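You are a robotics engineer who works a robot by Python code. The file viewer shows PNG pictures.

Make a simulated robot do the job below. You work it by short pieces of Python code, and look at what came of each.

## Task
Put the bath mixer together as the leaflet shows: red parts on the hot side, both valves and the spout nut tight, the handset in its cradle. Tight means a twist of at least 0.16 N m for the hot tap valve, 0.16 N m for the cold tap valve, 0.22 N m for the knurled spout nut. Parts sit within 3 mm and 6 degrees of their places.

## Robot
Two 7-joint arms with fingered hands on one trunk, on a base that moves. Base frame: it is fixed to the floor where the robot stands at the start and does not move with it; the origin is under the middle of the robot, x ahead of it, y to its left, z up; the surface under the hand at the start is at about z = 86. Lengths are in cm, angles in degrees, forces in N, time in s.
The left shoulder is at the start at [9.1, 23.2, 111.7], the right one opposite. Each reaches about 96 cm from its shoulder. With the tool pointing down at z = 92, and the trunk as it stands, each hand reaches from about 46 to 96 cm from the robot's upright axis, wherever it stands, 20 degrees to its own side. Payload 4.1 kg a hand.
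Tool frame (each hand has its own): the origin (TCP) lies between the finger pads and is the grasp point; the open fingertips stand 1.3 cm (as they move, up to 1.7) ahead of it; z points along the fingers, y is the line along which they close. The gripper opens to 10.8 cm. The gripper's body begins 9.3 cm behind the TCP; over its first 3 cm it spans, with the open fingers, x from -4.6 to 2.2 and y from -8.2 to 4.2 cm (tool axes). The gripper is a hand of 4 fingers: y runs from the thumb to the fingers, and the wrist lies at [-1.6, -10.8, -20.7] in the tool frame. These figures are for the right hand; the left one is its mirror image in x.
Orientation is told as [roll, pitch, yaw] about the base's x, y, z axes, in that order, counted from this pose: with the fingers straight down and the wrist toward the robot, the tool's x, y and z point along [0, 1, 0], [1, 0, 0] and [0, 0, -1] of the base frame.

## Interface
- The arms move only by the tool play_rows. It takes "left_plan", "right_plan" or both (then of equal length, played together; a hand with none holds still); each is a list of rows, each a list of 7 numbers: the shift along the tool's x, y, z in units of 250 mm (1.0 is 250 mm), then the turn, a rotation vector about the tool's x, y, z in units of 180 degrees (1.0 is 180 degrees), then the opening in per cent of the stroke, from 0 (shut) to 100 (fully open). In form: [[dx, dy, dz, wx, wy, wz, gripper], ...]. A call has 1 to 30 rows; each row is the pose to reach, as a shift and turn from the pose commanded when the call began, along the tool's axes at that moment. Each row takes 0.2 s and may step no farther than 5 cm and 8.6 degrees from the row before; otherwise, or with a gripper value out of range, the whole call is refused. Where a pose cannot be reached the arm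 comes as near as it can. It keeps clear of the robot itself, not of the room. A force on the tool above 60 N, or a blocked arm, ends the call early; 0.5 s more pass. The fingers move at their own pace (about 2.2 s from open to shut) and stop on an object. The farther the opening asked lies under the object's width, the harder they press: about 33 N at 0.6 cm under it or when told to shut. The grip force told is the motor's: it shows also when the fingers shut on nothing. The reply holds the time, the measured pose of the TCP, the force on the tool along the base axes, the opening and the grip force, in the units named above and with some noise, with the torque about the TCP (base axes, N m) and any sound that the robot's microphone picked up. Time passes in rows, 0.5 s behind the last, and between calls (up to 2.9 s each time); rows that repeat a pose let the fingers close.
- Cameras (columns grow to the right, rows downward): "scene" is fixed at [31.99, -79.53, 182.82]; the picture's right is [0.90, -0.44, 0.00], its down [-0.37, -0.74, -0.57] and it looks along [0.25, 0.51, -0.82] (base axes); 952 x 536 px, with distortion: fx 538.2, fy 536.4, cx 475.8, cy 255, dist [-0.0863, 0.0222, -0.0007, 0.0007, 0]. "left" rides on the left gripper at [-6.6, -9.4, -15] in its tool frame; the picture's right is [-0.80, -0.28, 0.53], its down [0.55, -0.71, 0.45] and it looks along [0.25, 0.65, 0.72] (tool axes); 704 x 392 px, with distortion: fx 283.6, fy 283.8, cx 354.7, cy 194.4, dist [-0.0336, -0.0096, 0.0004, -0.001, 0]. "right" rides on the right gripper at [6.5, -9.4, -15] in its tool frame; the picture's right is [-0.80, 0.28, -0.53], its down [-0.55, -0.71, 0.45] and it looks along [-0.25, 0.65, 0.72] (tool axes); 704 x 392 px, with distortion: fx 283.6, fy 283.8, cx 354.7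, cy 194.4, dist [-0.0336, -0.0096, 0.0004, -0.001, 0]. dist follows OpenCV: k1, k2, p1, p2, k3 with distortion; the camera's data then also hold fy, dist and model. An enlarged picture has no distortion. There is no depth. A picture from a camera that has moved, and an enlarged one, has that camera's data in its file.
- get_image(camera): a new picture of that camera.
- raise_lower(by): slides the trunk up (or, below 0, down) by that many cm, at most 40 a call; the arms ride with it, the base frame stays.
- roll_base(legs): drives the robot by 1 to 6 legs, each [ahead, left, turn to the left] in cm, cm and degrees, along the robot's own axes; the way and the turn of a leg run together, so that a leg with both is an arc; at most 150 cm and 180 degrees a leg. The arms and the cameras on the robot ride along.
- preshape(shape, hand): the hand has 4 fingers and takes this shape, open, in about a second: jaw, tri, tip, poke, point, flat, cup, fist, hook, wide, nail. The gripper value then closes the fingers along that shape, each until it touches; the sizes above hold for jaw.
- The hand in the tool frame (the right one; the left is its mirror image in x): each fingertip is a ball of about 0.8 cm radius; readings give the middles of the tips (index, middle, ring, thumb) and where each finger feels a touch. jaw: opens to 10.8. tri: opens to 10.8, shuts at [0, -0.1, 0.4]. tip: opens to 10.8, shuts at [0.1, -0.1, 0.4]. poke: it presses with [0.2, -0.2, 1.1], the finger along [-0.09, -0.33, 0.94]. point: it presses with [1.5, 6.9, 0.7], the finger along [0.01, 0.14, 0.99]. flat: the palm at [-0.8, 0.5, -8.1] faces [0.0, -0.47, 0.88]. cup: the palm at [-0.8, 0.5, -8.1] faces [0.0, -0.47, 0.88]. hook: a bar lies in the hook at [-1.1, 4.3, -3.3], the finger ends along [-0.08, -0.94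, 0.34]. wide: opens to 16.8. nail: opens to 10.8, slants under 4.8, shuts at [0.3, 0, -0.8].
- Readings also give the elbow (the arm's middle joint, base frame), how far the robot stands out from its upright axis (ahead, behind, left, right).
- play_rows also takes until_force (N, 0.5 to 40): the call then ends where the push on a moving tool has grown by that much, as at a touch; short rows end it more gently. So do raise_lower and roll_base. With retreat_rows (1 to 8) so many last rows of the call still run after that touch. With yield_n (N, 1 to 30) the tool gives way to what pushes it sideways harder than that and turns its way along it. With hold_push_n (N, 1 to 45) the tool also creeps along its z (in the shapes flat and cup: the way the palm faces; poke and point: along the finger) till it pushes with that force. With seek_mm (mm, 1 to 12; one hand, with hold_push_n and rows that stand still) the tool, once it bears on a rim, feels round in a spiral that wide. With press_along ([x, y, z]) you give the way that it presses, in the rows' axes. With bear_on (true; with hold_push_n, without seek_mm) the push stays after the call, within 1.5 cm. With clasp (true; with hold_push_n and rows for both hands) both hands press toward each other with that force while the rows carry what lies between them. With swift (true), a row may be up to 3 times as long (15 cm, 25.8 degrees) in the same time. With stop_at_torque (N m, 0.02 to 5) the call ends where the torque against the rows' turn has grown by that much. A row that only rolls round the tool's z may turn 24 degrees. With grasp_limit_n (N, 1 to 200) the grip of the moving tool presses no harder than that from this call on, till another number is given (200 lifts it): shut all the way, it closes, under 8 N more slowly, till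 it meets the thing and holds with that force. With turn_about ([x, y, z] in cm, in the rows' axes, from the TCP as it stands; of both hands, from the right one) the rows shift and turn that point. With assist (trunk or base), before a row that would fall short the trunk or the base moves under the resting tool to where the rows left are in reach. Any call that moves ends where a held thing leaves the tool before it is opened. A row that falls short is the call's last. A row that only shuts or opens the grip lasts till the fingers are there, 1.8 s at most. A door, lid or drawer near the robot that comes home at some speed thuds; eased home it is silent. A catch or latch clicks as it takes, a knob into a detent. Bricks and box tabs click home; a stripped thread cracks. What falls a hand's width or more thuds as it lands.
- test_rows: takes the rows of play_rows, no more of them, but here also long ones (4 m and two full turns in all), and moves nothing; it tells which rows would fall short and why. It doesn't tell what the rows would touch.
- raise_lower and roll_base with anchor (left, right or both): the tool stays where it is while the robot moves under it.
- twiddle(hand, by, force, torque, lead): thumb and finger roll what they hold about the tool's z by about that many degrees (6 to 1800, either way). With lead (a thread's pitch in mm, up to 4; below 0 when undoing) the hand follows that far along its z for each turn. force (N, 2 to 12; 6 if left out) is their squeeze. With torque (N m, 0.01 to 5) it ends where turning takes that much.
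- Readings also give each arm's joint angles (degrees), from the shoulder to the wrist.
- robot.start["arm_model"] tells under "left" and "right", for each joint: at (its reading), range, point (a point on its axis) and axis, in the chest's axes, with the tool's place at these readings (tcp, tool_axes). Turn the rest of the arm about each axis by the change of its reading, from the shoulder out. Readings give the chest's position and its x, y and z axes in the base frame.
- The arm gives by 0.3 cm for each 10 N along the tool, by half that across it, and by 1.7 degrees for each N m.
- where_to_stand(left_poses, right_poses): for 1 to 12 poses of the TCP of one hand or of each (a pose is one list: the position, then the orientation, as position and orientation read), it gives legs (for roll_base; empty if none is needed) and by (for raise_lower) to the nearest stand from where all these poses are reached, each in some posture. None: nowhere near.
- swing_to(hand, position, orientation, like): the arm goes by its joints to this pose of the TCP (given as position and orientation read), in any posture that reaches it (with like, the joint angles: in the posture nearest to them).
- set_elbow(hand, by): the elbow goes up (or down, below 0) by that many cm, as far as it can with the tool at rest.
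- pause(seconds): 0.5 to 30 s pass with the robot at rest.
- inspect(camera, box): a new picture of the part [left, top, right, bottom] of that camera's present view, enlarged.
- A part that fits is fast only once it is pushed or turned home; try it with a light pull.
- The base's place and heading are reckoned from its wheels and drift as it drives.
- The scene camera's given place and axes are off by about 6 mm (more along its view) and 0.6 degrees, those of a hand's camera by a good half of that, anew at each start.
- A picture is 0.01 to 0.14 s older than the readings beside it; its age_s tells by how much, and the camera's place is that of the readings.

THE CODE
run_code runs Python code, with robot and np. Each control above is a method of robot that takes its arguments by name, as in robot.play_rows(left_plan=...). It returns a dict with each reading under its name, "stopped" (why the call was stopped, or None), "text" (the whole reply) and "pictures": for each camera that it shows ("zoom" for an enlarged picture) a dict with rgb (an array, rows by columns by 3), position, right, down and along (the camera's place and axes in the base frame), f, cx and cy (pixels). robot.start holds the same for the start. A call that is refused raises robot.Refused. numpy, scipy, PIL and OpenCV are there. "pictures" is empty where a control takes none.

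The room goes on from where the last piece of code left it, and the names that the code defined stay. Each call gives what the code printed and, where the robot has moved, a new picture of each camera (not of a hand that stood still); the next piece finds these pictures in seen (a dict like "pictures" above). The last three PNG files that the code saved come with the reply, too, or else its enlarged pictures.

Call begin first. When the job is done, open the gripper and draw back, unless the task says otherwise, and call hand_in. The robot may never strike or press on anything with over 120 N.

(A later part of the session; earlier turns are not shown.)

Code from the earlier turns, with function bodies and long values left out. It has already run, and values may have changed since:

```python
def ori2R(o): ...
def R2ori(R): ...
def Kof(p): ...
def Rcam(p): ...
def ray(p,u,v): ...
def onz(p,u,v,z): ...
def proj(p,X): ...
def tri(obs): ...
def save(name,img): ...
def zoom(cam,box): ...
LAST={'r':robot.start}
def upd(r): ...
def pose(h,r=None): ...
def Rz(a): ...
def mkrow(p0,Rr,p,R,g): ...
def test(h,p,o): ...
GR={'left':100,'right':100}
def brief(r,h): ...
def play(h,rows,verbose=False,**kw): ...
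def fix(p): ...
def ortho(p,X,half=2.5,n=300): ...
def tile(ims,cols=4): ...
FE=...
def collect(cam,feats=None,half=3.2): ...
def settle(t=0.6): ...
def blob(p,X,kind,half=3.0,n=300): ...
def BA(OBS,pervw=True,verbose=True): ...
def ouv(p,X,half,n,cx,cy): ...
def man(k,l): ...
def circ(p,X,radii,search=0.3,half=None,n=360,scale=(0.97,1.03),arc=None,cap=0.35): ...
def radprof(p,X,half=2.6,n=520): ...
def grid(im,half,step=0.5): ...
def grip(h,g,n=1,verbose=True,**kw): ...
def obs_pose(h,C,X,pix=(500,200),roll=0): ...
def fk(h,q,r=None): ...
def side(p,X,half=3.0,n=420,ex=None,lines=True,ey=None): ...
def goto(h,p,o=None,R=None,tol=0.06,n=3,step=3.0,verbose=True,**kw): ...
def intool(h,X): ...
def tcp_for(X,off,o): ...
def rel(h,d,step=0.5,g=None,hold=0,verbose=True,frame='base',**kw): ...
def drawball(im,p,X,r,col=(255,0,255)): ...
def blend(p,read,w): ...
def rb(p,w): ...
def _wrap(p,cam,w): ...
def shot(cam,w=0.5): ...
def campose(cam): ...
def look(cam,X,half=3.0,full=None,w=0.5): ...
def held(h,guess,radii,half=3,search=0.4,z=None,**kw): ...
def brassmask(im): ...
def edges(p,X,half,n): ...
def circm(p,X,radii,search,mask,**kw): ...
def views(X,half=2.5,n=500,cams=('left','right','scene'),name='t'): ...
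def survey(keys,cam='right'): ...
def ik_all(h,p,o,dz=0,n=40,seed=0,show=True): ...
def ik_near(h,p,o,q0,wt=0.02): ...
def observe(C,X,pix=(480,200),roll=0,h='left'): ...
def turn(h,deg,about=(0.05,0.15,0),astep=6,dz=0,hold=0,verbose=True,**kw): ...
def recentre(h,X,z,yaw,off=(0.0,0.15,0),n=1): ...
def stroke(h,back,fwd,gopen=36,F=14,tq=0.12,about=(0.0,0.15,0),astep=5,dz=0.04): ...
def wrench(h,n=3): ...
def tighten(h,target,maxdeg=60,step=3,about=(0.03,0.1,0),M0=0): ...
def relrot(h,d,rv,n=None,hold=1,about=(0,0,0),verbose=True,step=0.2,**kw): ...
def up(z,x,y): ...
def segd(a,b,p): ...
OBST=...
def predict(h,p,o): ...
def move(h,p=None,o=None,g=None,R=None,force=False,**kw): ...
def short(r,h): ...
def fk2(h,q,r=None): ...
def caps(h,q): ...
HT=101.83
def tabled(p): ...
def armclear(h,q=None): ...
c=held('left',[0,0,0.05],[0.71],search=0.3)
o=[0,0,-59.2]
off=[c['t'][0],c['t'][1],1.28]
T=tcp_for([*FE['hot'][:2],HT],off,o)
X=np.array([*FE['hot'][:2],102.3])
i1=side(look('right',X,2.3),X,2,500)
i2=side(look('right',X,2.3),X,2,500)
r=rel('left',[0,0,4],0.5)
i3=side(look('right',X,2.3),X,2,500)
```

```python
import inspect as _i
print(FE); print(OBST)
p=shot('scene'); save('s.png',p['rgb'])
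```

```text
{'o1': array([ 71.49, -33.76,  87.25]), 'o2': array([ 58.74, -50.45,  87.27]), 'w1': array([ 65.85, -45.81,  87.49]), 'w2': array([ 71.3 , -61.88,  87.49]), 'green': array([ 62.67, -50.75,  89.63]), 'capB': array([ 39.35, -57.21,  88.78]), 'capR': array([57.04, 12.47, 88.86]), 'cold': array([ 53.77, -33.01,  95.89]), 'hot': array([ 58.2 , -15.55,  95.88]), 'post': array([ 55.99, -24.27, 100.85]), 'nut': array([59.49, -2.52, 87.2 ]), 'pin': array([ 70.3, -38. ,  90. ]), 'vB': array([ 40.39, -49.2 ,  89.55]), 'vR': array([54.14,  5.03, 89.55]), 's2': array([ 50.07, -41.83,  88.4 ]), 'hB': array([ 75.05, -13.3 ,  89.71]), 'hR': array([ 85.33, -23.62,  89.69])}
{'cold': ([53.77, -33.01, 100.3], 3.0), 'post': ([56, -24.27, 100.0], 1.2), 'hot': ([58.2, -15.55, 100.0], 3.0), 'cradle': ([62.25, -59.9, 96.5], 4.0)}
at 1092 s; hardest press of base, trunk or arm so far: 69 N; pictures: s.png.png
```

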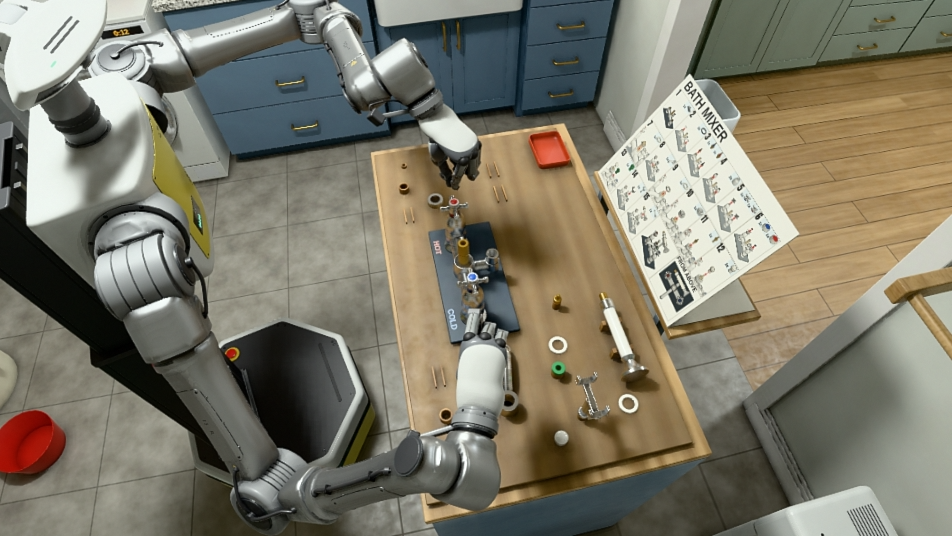

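View /workdir/runs/start0/leaf_b.png

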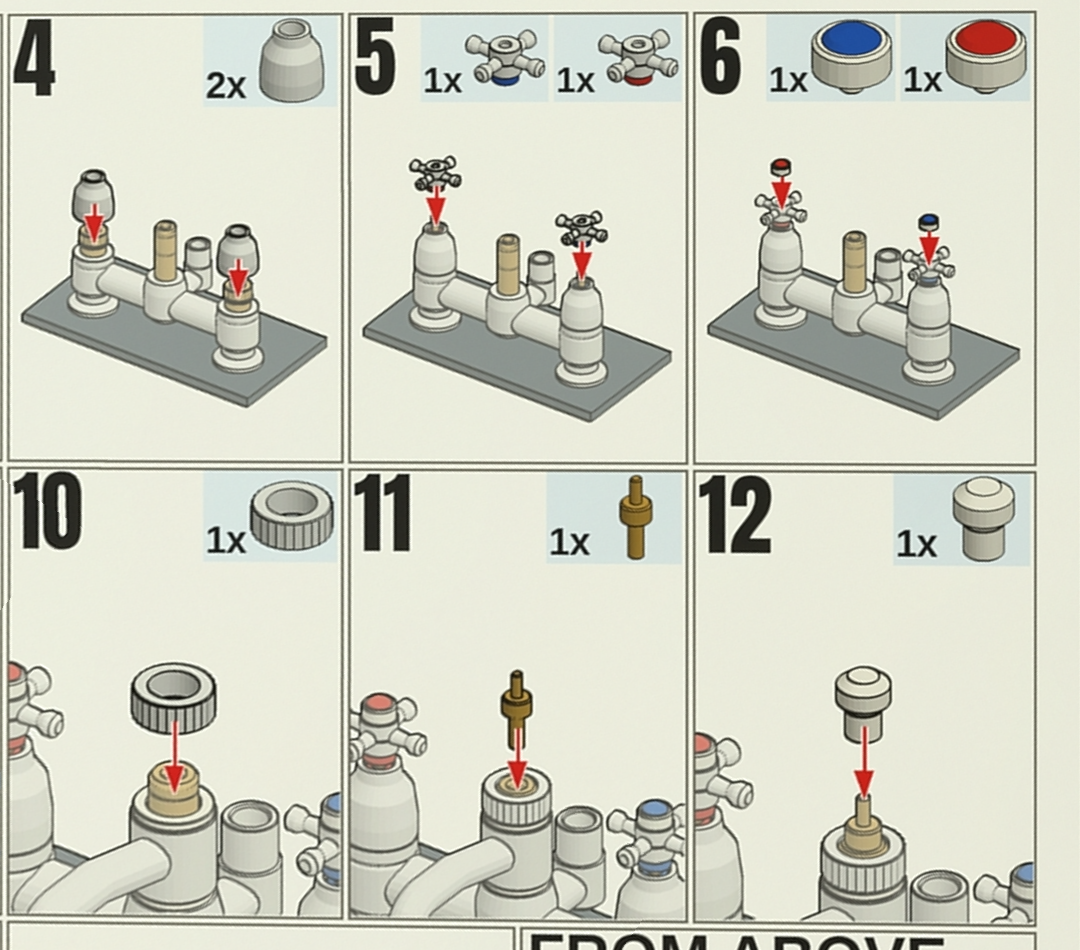

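View /workdir/runs/start0/leaf_a.png

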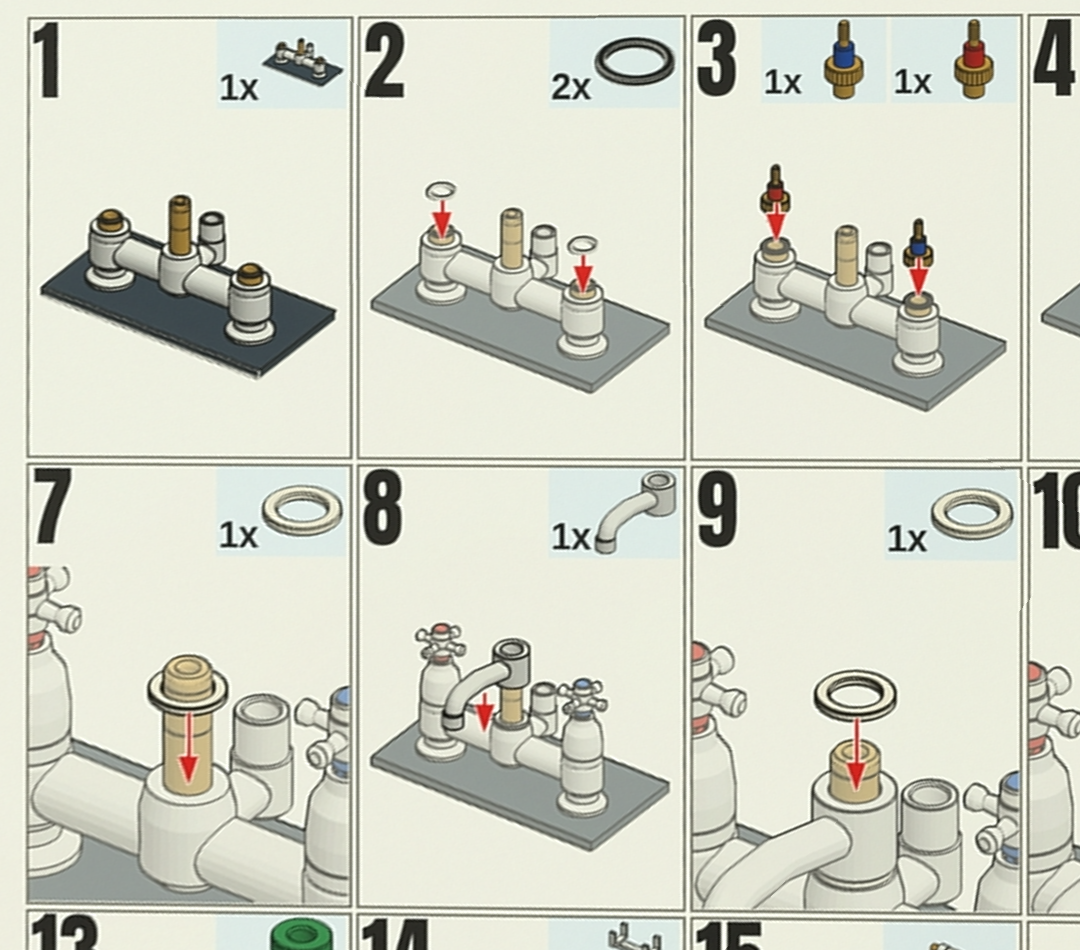

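View /workdir/runs/start0/leaf_c.png

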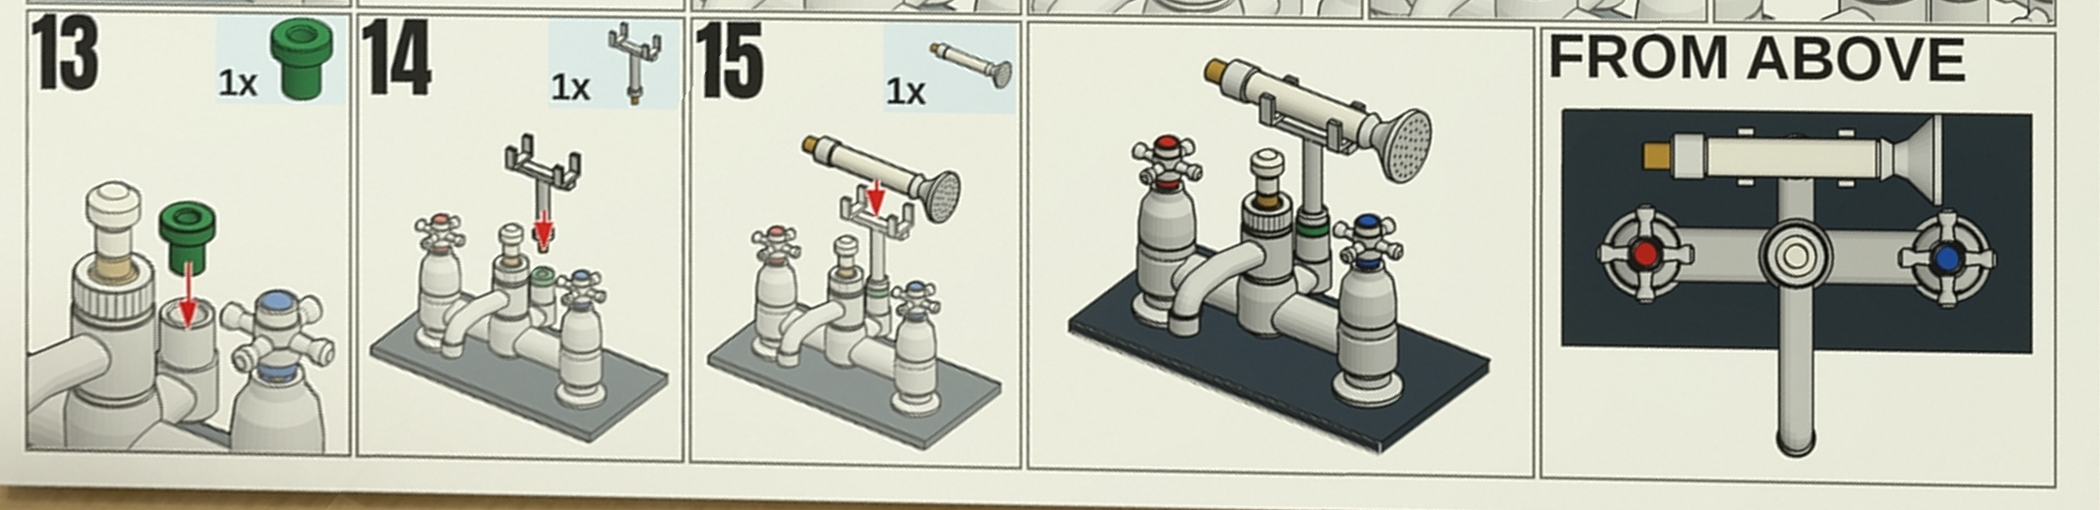

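```python
import types
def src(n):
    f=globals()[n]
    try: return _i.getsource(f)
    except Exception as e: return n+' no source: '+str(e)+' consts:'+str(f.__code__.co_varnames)
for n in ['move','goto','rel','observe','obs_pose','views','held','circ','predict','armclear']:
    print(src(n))
```

```text
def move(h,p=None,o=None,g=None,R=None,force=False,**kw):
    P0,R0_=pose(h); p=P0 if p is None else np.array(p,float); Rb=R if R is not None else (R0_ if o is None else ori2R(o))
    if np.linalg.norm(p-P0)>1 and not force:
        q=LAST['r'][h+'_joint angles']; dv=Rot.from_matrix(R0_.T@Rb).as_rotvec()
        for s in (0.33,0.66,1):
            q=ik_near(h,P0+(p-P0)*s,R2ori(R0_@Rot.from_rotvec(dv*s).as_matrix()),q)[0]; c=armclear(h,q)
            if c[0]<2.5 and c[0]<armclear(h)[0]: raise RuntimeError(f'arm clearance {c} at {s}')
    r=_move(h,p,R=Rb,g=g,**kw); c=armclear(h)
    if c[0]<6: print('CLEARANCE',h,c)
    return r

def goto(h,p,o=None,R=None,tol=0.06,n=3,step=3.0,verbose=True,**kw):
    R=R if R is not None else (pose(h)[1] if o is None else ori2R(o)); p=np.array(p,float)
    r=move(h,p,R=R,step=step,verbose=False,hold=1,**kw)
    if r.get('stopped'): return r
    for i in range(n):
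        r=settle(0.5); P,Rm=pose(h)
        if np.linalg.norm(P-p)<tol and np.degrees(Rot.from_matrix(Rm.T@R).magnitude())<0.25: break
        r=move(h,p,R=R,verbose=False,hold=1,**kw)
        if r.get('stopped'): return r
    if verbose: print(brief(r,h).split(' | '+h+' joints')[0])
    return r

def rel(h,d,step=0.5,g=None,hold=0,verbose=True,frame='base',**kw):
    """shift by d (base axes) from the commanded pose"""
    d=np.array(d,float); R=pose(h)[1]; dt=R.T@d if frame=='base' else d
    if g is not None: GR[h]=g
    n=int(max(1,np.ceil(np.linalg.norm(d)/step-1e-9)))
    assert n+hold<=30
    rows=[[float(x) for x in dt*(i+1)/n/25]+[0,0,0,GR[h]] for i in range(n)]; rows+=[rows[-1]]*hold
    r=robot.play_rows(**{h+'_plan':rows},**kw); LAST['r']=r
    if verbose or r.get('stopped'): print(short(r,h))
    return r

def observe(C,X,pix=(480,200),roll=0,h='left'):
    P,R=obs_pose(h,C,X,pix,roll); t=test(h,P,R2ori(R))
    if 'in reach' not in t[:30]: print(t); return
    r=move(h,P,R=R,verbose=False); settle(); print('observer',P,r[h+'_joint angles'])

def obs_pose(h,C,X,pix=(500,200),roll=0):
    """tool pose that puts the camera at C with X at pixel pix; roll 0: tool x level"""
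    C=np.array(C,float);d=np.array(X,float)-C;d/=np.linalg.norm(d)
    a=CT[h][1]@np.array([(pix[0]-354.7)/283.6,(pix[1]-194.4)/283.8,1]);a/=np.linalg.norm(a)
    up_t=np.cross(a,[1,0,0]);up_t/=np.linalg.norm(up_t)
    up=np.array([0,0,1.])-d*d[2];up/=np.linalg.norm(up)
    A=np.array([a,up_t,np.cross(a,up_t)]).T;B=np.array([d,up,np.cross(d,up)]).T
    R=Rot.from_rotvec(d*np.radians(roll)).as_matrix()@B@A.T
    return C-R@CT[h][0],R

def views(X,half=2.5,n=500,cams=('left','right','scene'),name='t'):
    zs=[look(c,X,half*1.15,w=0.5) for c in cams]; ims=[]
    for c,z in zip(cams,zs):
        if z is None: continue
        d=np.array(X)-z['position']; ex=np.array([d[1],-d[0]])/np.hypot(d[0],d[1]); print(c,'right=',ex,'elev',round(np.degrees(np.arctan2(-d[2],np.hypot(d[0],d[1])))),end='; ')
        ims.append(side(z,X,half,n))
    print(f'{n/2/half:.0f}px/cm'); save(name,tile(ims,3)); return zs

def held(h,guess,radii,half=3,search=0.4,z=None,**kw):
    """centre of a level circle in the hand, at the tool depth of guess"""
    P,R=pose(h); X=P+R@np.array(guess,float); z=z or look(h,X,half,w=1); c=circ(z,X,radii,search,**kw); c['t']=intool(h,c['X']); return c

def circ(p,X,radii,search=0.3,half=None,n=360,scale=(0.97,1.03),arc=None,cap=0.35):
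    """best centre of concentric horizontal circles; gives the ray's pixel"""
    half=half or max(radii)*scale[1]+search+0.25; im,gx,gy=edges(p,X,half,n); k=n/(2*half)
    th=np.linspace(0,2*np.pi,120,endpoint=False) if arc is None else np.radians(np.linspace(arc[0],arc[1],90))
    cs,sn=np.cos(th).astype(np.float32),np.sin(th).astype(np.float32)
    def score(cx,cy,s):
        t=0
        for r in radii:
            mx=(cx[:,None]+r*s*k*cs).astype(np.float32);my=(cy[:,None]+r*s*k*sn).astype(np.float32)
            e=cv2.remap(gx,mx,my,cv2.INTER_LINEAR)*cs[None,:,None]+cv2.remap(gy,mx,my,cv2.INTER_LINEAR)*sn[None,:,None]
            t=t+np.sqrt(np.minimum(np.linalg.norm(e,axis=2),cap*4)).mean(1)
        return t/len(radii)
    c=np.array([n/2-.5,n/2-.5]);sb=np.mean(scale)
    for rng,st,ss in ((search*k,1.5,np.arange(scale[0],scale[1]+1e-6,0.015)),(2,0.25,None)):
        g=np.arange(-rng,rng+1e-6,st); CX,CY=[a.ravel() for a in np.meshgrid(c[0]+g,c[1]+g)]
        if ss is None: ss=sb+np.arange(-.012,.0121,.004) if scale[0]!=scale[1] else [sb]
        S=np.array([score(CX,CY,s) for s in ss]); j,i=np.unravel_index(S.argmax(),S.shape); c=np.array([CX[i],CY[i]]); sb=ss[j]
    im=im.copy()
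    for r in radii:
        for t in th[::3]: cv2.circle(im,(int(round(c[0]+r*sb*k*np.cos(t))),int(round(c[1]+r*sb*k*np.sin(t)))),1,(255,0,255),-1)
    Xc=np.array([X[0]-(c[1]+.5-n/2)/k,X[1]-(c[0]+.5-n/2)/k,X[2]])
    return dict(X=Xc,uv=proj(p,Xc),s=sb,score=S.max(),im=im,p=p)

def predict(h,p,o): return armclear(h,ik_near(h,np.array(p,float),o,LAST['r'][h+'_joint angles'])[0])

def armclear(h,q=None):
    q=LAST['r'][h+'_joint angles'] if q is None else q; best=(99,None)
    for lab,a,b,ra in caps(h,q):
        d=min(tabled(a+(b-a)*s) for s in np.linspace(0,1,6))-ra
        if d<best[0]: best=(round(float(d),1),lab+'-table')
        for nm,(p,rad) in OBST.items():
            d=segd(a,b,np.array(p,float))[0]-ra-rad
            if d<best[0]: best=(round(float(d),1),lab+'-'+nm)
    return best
at 1092 s; hardest press of base, trunk or arm so far: 69 N; pictures: none, as the robot has not moved
```

```python
r=rel('left',[0,0,6],step=2)
r=rel('right',[-2,-3,9],step=2)
for C in ([44,10,106],[42,6,107],[46,12,108]):
    P,R=obs_pose('left',C,[56,-24.27,99],(480,200)); print(C,P,R2ori(R),predict('left',P,R2ori(R)),test('left',P,R2ori(R))[:60])
print(LAST['r']['right_joint angles'],LAST['r']['left_joint angles'])
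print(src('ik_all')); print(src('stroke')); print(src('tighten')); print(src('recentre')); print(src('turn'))
```

```text
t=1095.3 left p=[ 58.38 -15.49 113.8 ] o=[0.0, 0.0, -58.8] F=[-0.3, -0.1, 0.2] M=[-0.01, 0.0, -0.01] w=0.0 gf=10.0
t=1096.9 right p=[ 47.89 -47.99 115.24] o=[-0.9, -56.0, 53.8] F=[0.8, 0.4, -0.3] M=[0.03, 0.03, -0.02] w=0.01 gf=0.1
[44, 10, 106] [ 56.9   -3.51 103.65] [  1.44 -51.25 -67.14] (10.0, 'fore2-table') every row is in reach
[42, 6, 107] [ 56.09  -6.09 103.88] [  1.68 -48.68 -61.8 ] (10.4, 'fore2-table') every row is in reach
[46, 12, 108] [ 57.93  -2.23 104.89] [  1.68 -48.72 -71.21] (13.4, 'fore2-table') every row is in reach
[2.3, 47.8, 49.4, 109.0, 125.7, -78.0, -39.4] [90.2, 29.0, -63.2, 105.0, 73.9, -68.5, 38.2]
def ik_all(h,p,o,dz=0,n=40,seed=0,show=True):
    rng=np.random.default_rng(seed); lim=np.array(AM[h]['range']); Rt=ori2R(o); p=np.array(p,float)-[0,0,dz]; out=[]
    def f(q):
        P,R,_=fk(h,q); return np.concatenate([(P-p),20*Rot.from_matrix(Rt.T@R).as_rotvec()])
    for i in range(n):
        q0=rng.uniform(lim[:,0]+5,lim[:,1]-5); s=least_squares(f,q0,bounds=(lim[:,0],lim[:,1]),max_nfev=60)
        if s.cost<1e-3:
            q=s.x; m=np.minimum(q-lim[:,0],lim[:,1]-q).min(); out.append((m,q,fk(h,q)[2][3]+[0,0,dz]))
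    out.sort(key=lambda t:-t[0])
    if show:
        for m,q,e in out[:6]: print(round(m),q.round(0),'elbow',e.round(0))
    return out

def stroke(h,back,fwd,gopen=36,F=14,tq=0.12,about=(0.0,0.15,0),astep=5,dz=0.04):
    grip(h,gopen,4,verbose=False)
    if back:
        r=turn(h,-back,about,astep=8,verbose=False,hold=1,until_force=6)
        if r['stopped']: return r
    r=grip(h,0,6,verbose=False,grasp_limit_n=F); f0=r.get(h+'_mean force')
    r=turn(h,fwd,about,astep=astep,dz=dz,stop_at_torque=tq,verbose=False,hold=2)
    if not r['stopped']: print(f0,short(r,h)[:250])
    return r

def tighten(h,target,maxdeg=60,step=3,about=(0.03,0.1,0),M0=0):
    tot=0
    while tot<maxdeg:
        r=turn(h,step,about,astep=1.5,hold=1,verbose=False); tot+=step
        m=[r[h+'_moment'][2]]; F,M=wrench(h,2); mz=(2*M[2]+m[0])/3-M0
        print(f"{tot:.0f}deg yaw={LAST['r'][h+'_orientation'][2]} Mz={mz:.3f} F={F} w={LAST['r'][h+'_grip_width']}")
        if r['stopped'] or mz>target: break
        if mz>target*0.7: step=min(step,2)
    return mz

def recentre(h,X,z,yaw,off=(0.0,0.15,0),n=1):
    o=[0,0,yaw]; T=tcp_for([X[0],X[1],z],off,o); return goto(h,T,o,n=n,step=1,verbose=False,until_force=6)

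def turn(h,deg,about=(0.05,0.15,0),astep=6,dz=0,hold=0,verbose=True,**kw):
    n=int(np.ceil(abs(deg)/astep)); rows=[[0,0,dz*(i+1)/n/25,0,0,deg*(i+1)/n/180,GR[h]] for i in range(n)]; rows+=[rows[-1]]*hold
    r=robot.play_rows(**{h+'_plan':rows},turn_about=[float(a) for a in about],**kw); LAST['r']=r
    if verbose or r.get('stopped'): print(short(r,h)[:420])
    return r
at 1097 s; hardest press of base, trunk or arm so far: 69 N; pictures: scene, right, left
```

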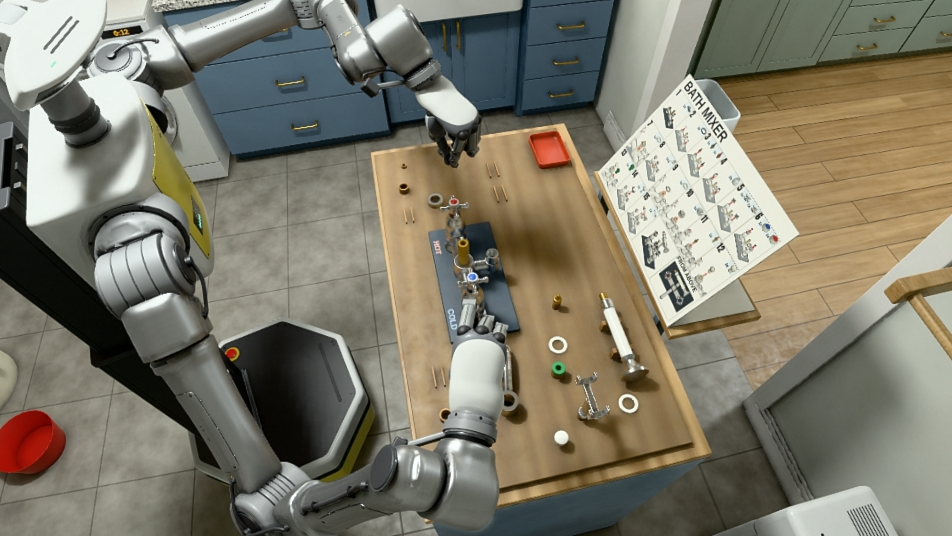

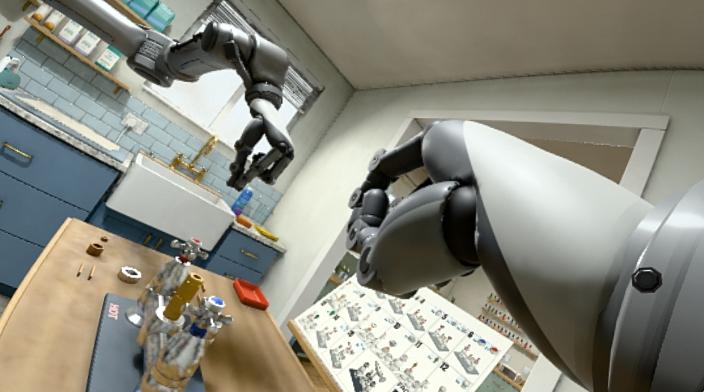

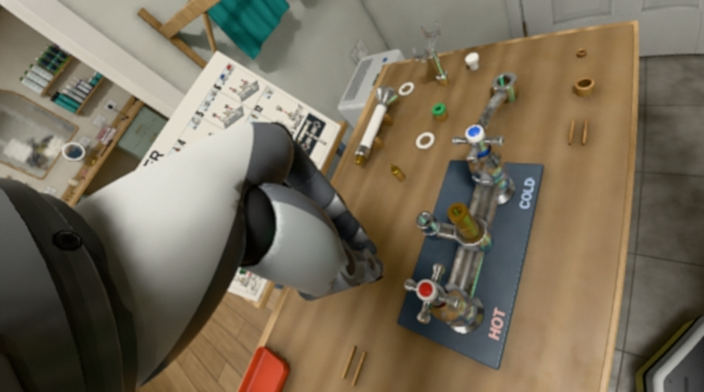

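```python
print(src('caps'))
zA=look('left',[58,-25,96],7); zS=look('scene',[58,-25,96],7); zR=look('right',[58,-25,96],7)
robot.preshape(shape='fist',hand='left'); settle()
r=rel('left',[0,8,0],step=2,verbose=False)
observe([42,6,107],[56,-24.27,99])
zB=look('left',[58,-25,96],7)
save('t',tile([side(z,[56,-24.27,96],7,560) for z in (zA,zB,zR,zS)],2))
```

```text
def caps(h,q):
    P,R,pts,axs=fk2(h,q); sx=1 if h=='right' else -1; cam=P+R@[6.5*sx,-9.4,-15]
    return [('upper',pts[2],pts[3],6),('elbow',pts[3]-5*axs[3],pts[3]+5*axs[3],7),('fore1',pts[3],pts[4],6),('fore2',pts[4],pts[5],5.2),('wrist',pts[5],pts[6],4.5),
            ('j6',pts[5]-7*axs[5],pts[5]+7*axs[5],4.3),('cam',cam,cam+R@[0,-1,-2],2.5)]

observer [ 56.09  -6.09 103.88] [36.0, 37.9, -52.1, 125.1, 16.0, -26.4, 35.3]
at 1106 s; hardest press of base, trunk or arm so far: 69 N; pictures: scene, left, t.png
```

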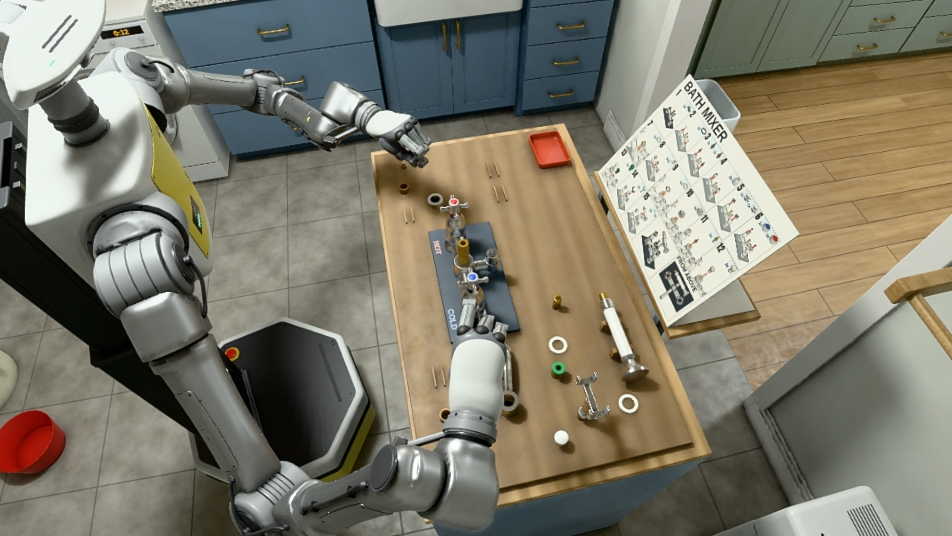

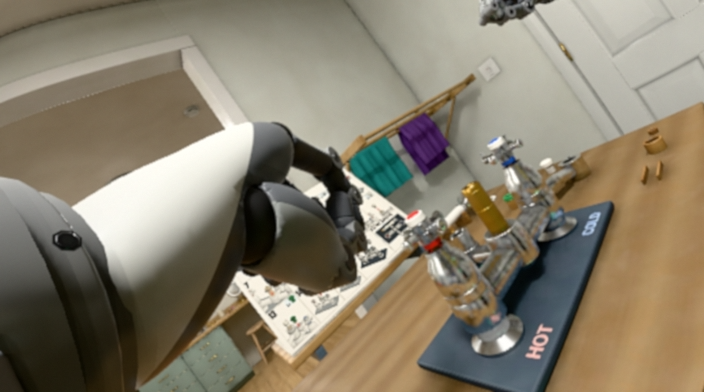

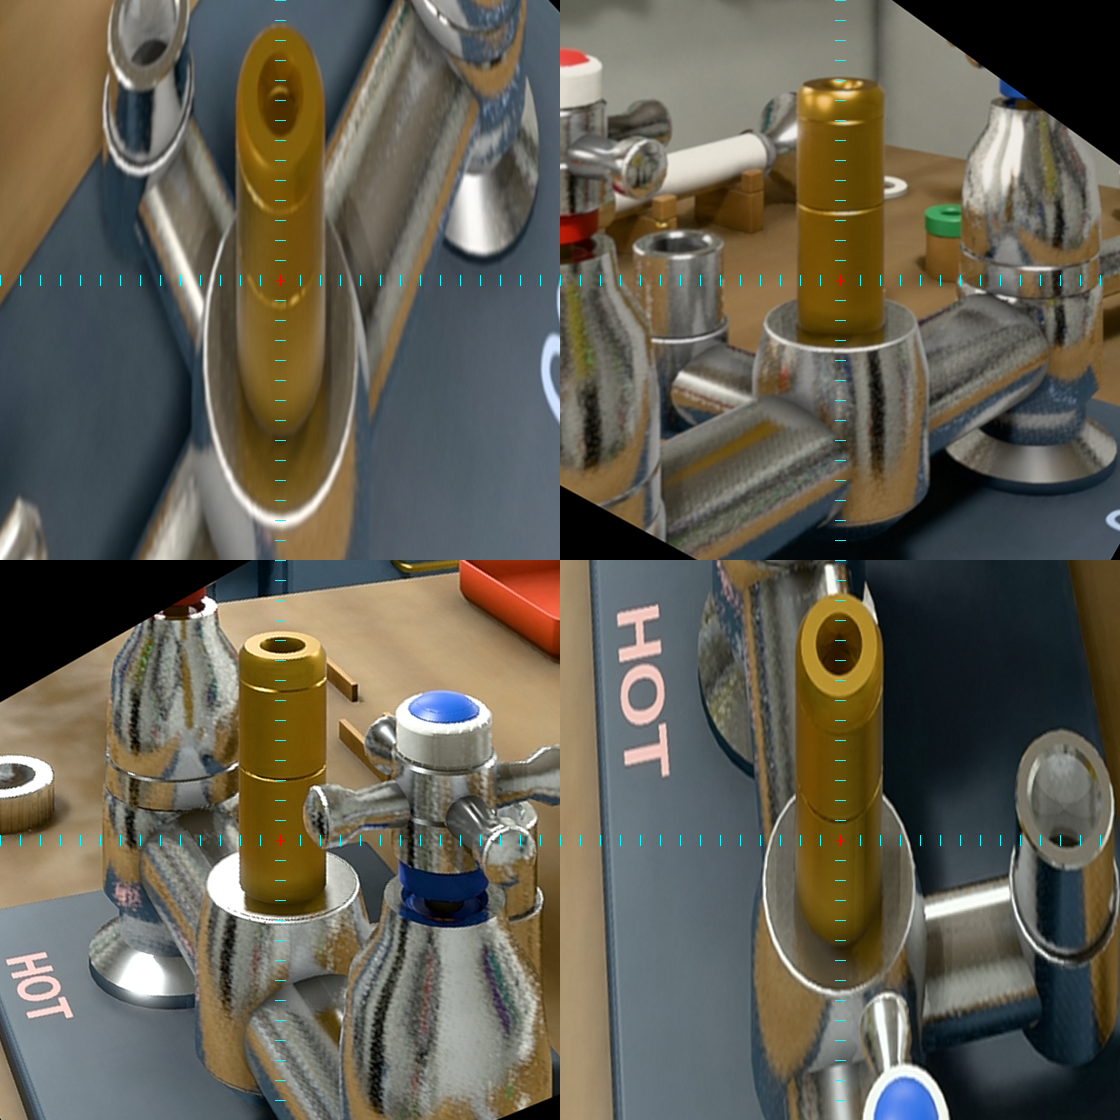

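```python
def sray(z,X,half,n,px,py):
    X=np.array(X,float); d=X-z['position']; ex=np.array([d[1],-d[0],0])/np.hypot(d[0],d[1]); k=n/2/half
    Q=X+ex*(px-n/2)/k+np.array([0,0,-(py-n/2)/k]); return (z,*proj(z,Q))
print(tri([sray(zB,[56,-24.27,96],7,560,120,243),sray(zS,[56,-24.27,96],7,560,504,237),sray(zA,[56,-24.27,96],7,560,148,10)]))
RLIKE=[42.8,85.1,-15.8,115.8,77.3,-83.5,39.5]
for yw in (10,15,20,25): 
    q=ik_near('right',np.array([65.85,-45.81,87.4]),[0,0,yw],RLIKE)[0]; print(yw,np.round(q),armclear('right',q))
r=robot.swing_to(hand='right',position=[64,-47,113],orientation=[0,0,15],like=RLIKE); LAST['r']=r; print(short(r,'right'),r['right_joint angles'])
robot.preshape(shape='nail',hand='right'); GR['right']=100; r=grip('right',36,6,grasp_limit_n=5)
r=goto('right',[65.85,-45.81,97],[0,0,15],n=1)
z=look('right',FE['w1'],3); c=circ(z,FE['w1'],[1.16,1.8],0.5); print(c['X'],c['s']); zs=look('scene',FE['w1'],3); c2=circ(zs,FE['w1'],[1.16,1.8],0.5); print(c2['X'],c2['s'])
save('t',tile([c['im'],c2['im']],2))
```

```text
(array([ 61.59, -25.7 ,  95.79]), [0.03, 0.02, 0.05])
10 [ 25.  65. -30.  99.  55. -55.  22.] (3.3, 'cam-cold')
15 [ 26.  65. -30.  98.  60. -53.  15.] (3.7, 'cam-cold')
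20 [ 26.  65. -30.  97.  65. -53.   7.] (3.9, 'j6-cradle')
25 [ 27.  65. -29.  95.  70. -54.  -1.] (3.4, 'j6-cradle')
t=1108.5 right p=[ 64.   -47.05 112.95] o=[-0.2, 0.1, 15.0] F=[-0.3, -0.5, -0.2] M=[0.02, 0.04, 0.02] w=0.01 gf=0.1 [48.1, 87.4, -32.6, 105.8, 86.0, -65.8, 17.7]
t=1112.5 right p=[ 64.01 -47.03 112.96] o=[-0.2, 0.1, 15.0] F=[-0.06, 0.03, 0.06] M=[-0.05, -0.04, -0.02] w=3.86 gf=0.1 | right joints allow a turn about the tool's z of: [190.0, -100.0] | hardest press of base, trunk or arm so far: 69 N | stops so far: 1 [[0.04, 2.68, -0.74], [-0.89, -0.4, -5.16], [-2.73, -0.9, -6.0], [-0.1, -2.78, -0.9]]
t=1115.2 right p=[ 65.75 -45.77  97.03] o=[0.2, 0.2, 14.7] F=[-0.2, -0.5, -0.5] M=[0.02, 0.02, 0.02] w=3.86 gf=0.1
[ 65.91 -45.77  87.49] 0.996
[ 65.85 -45.81  87.49] 1.0
at 1115 s; hardest press of base, trunk or arm so far: 69 N; pictures: scene, right, t.png
```

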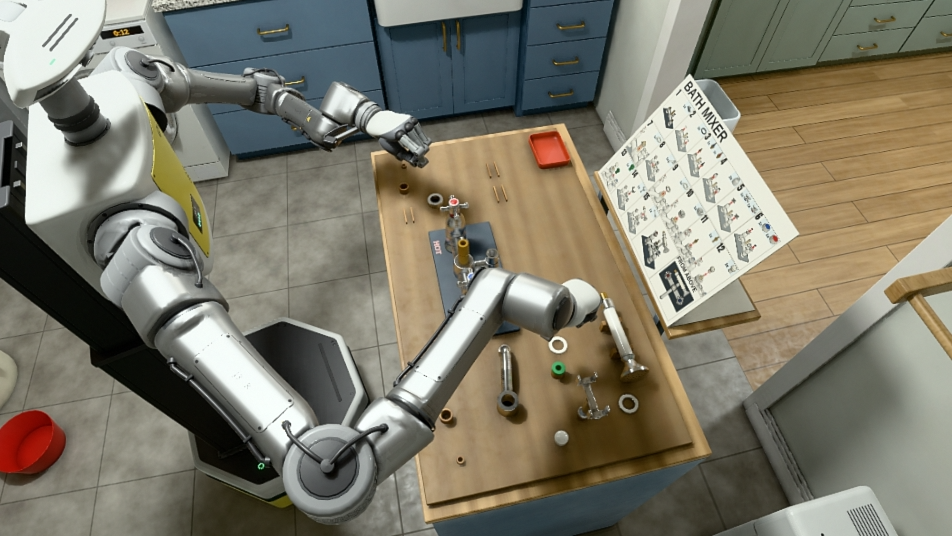

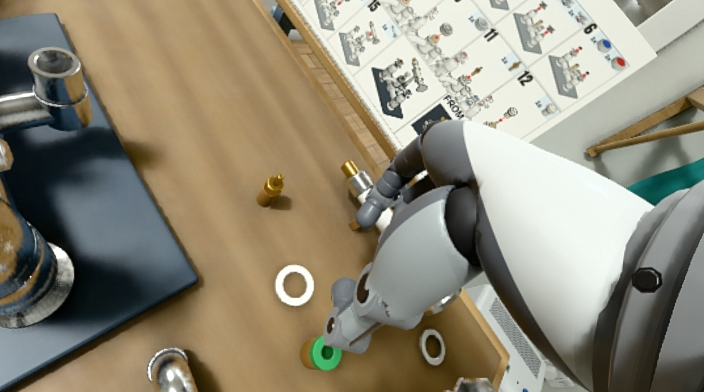

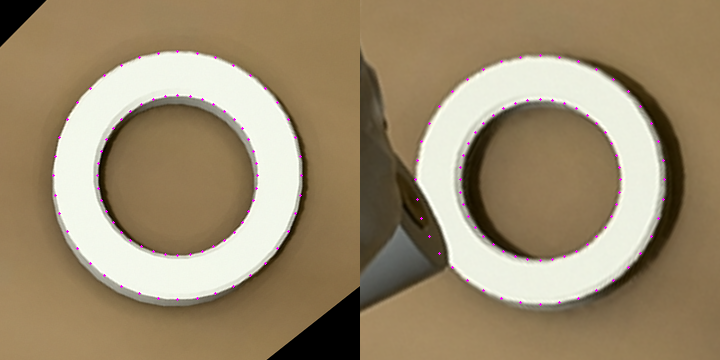

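```python
FE['sock']=np.array([61.59,-25.70,95.79]); FE['w1']=np.array([65.88,-45.79,87.49])
T=tcp_for([65.88,-45.79,88.6],(0.05,0,0),[0,0,15])
r=goto('right',T,[0,0,15],n=1,step=1.5,until_force=5)
z=look('right',FE['w1'],4,w=1); c=circ(z,FE['w1'],[1.16,1.8],0.5); print(c['X'],c['s'],intool('right',c['X']))
save('t',z['rgb'])
```

```text
CLEARANCE right (3.9, 'cam-cold')
CLEARANCE right (4.1, 'cam-cold')
t=1120.5 right p=[ 66.12 -45.87  88.6 ] o=[-0.2, -0.2, 15.1] F=[-0.2, 0.2, 0.4] M=[0.0, 0.03, 0.02] w=3.86 gf=0.1
[ 65.92 -45.76  87.49] 0.989 [ 0.16 -0.17  1.11]
at 1121 s; hardest press of base, trunk or arm so far: 69 N; pictures: scene, right, t.png
```

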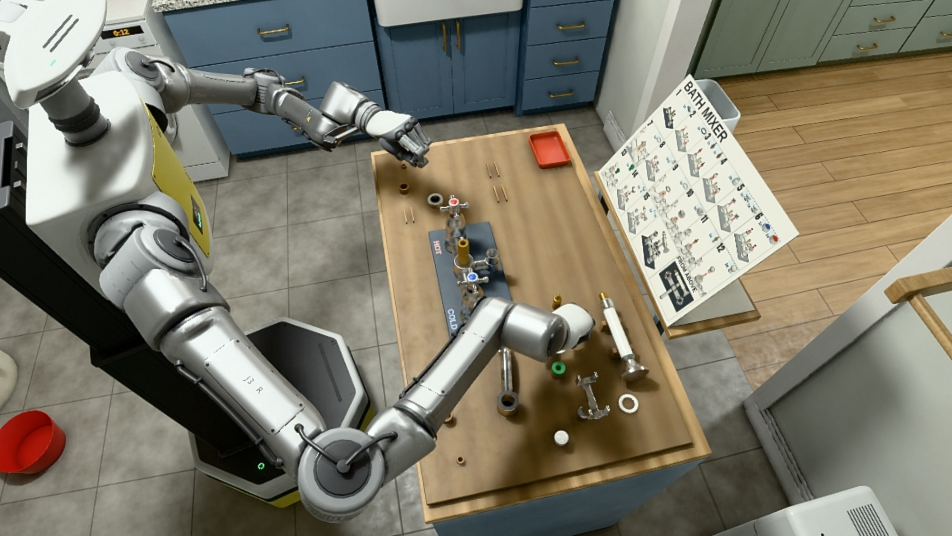

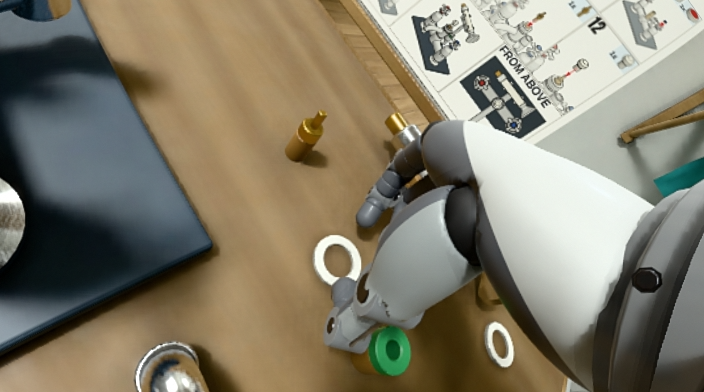

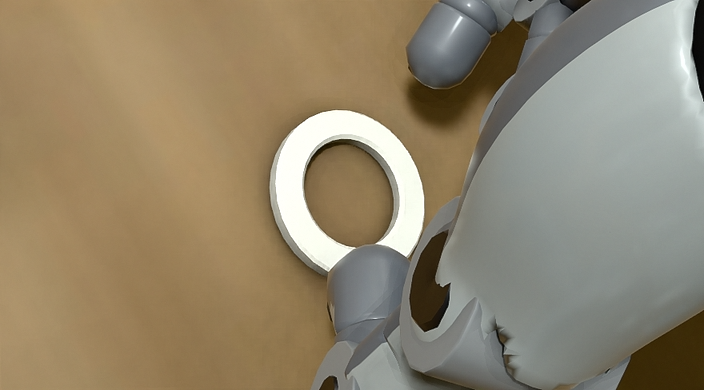

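```python
r=rel('right',[0.1,-0.14,0.7],step=0.3,frame='tool',hold=1,until_force=3)
r=rel('right',[0,0,-0.9],step=0.08,until_force=2.2)
r=grip('right',0,10,grasp_limit_n=5,hold_push_n=3)
r=rel('right',[0,0,4],step=0.4,hold=2)
z=look('right',pose('right')[0],4,w=1); c=held('right',[0.1,0,0.0],[1.16,1.8],z=z); print(c['t'],c['s'])
save('t',z['rgb']); save('t2',c['im'])
```

```text
t=1121.7 right p=[ 65.8  -45.75  87.98] o=[-0.2, -0.2, 15.1] F=[0.4, 0.3, 0.4] M=[0.0, -0.04, 0.01] w=3.86 gf=0.2
t=1124.9 right p=[ 65.82 -45.78  87.39] o=[-0.3, -0.2, 15.1] F=[0.3, -0.3, 0.7] M=[0.0, 0.0, -0.01] w=3.86 gf=0.0 STOP:stopped in row 12 (right hand): the force on the tool changed by as much as was asked; the commanded pose now lies on the row's line, as far along as the tool got | right_touch: [[0.44, 2.5, 0.19], -, -, -]
t=1127.8 right p=[ 65.8  -45.79  87.4 ] o=[-0.2, -0.2, 15.1] F=[-0.36, 0.14, 3.18] M=[-0.03, 0.02, -0.01] w=2.81 gf=5.2 | right joints allow a turn about the tool's z of: [160.0, -110.0] | hardest press of base, trunk or arm so far: 69 N | stops so far: 1 | right_touch: [[-0.12, 1.86, -0.09], -, -, [-0.27, -1.74, -0.14]] [[0.09, 2.17, -0.83], [-0.88, -0.28, -6.12], [-2.82, -0.56, -6.88], [0.04, -2.21, -0.91]]
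t=1130.5 right p=[ 65.92 -45.9   91.27] o=[-0.1, 0.0, 15.1] F=[0.09, -0.1, -0.07] M=[0.03, 0.0, 0.02] w=2.64 gf=3.4 | right_touch: [[-0.19, 1.85, -0.15], -, -, [-0.5, -1.62, 0.06]]
[ 0.11 -0.01 -0.  ] 1.0
at 1131 s; hardest press of base, trunk or arm so far: 69 N; pictures: scene, right, t.png, t2.png
```

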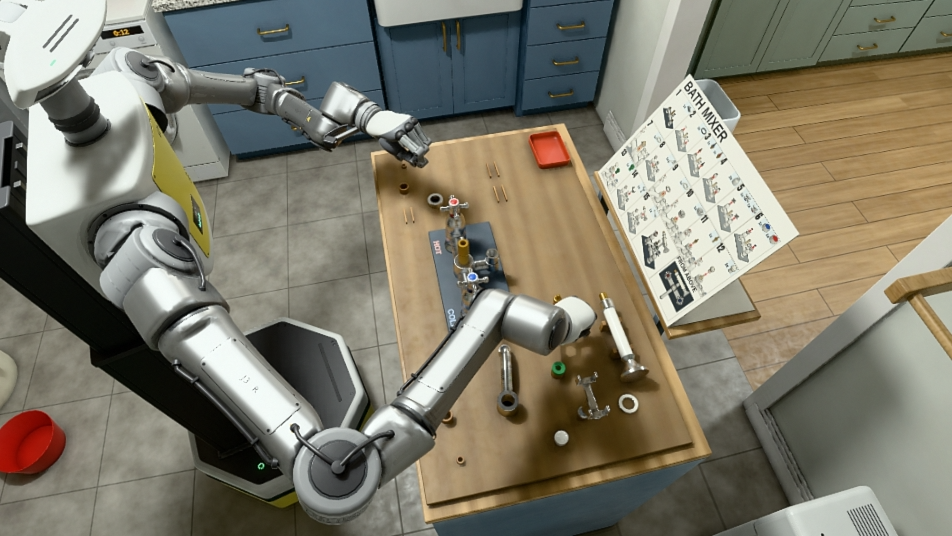

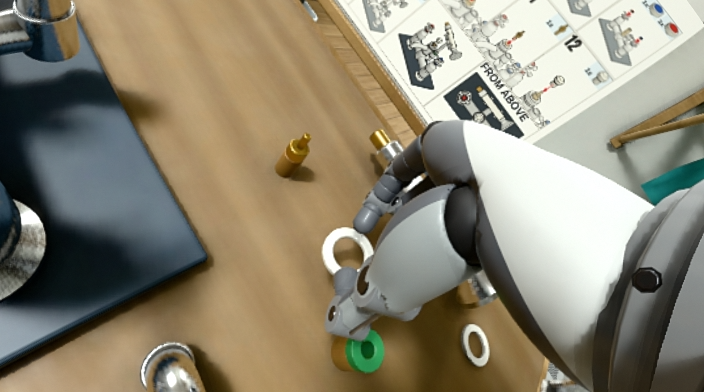

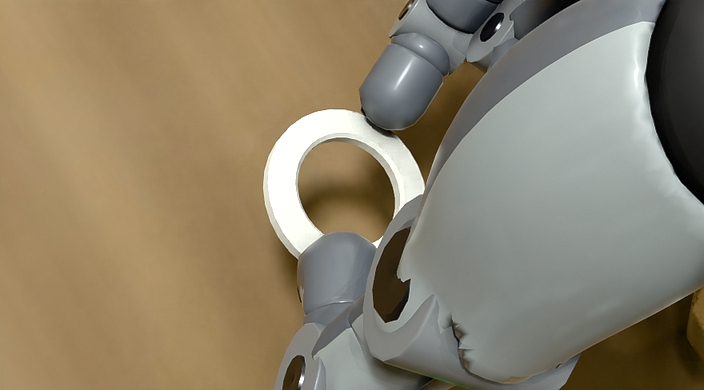

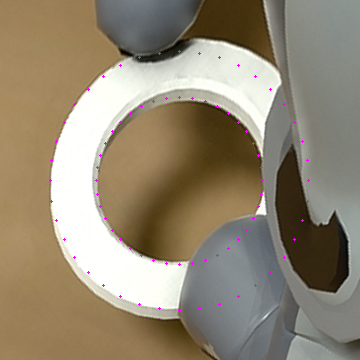

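```python
for i in range(2):
    r=settle(1.0); print(short(r,'right'))
P=pose('right')[0]
zs=views(P,3,500,cams=('left','right','scene'))
```

```text
t=1131.5 right p=[ 65.93 -45.9   91.27] o=[-0.1, 0.0, 15.1] F=[0.01, 0.08, -0.13] M=[0.02, -0.01, 0.02] w=2.64 gf=2.8 | right_touch: [[-0.26, 1.82, -0.11], -, -, [-0.52, -1.56, 0.0]]
t=1132.5 right p=[ 65.93 -45.89  91.27] o=[-0.1, 0.0, 15.1] F=[-0.02, -0.06, -0.31] M=[0.0, -0.02, 0.01] w=2.66 gf=2.9 | right_touch: [[-0.17, 1.85, -0.1], -, -, [-0.48, -1.64, 0.04]]
left right= [-0.91 -0.42] elev 16; right right= [-0.36 -0.93] elev 53; scene right= [ 0.7  -0.71] elev 62; 83px/cm
at 1133 s; hardest press of base, trunk or arm so far: 69 N; pictures: scene, t.png
```

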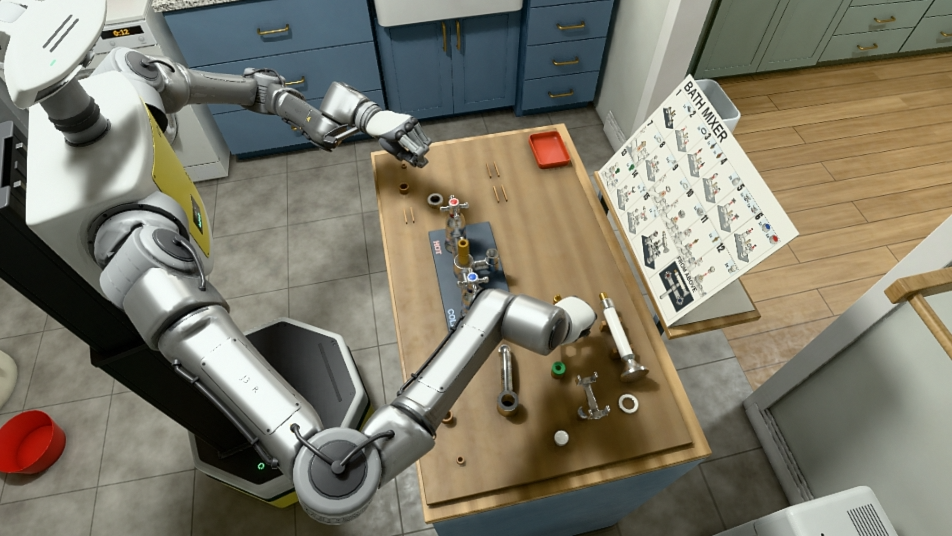

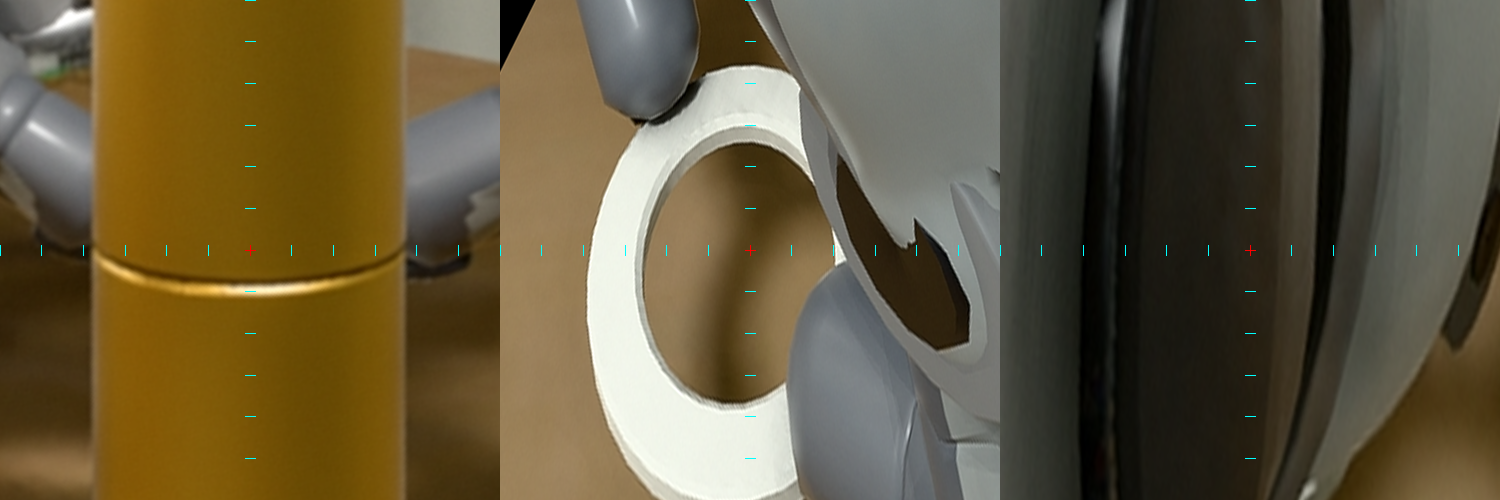

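```python
r=rel('left',[-7,0,0],step=2,hold=1); settle()
P=pose('right')[0]
zs=views(P,3,600,cams=('left','right'))
print(short(LAST['r'],'right'))
```

```text
t=1134.0 left p=[ 49.3   -5.95 103.97] o=[1.9, -48.2, -61.8] F=[1.3, 0.4, 0.4] M=[-0.04, 0.0, -0.02] w=0.0 gf=0.0
left right= [-0.86 -0.51] elev 15; right right= [-0.36 -0.93] elev 53; 100px/cm
t=1134.6 right p=[ 65.93 -45.9   91.27] o=[-0.1, 0.0, 15.1] F=[-0.06, 0.45, 0.09] M=[0.0, -0.01, 0.04] w=2.75 gf=2.7 | right_touch: [[-0.21, 1.82, -0.03], -, -, [-0.49, -1.65, 0.0]]
at 1135 s; hardest press of base, trunk or arm so far: 69 N; pictures: scene, left, t.png
```

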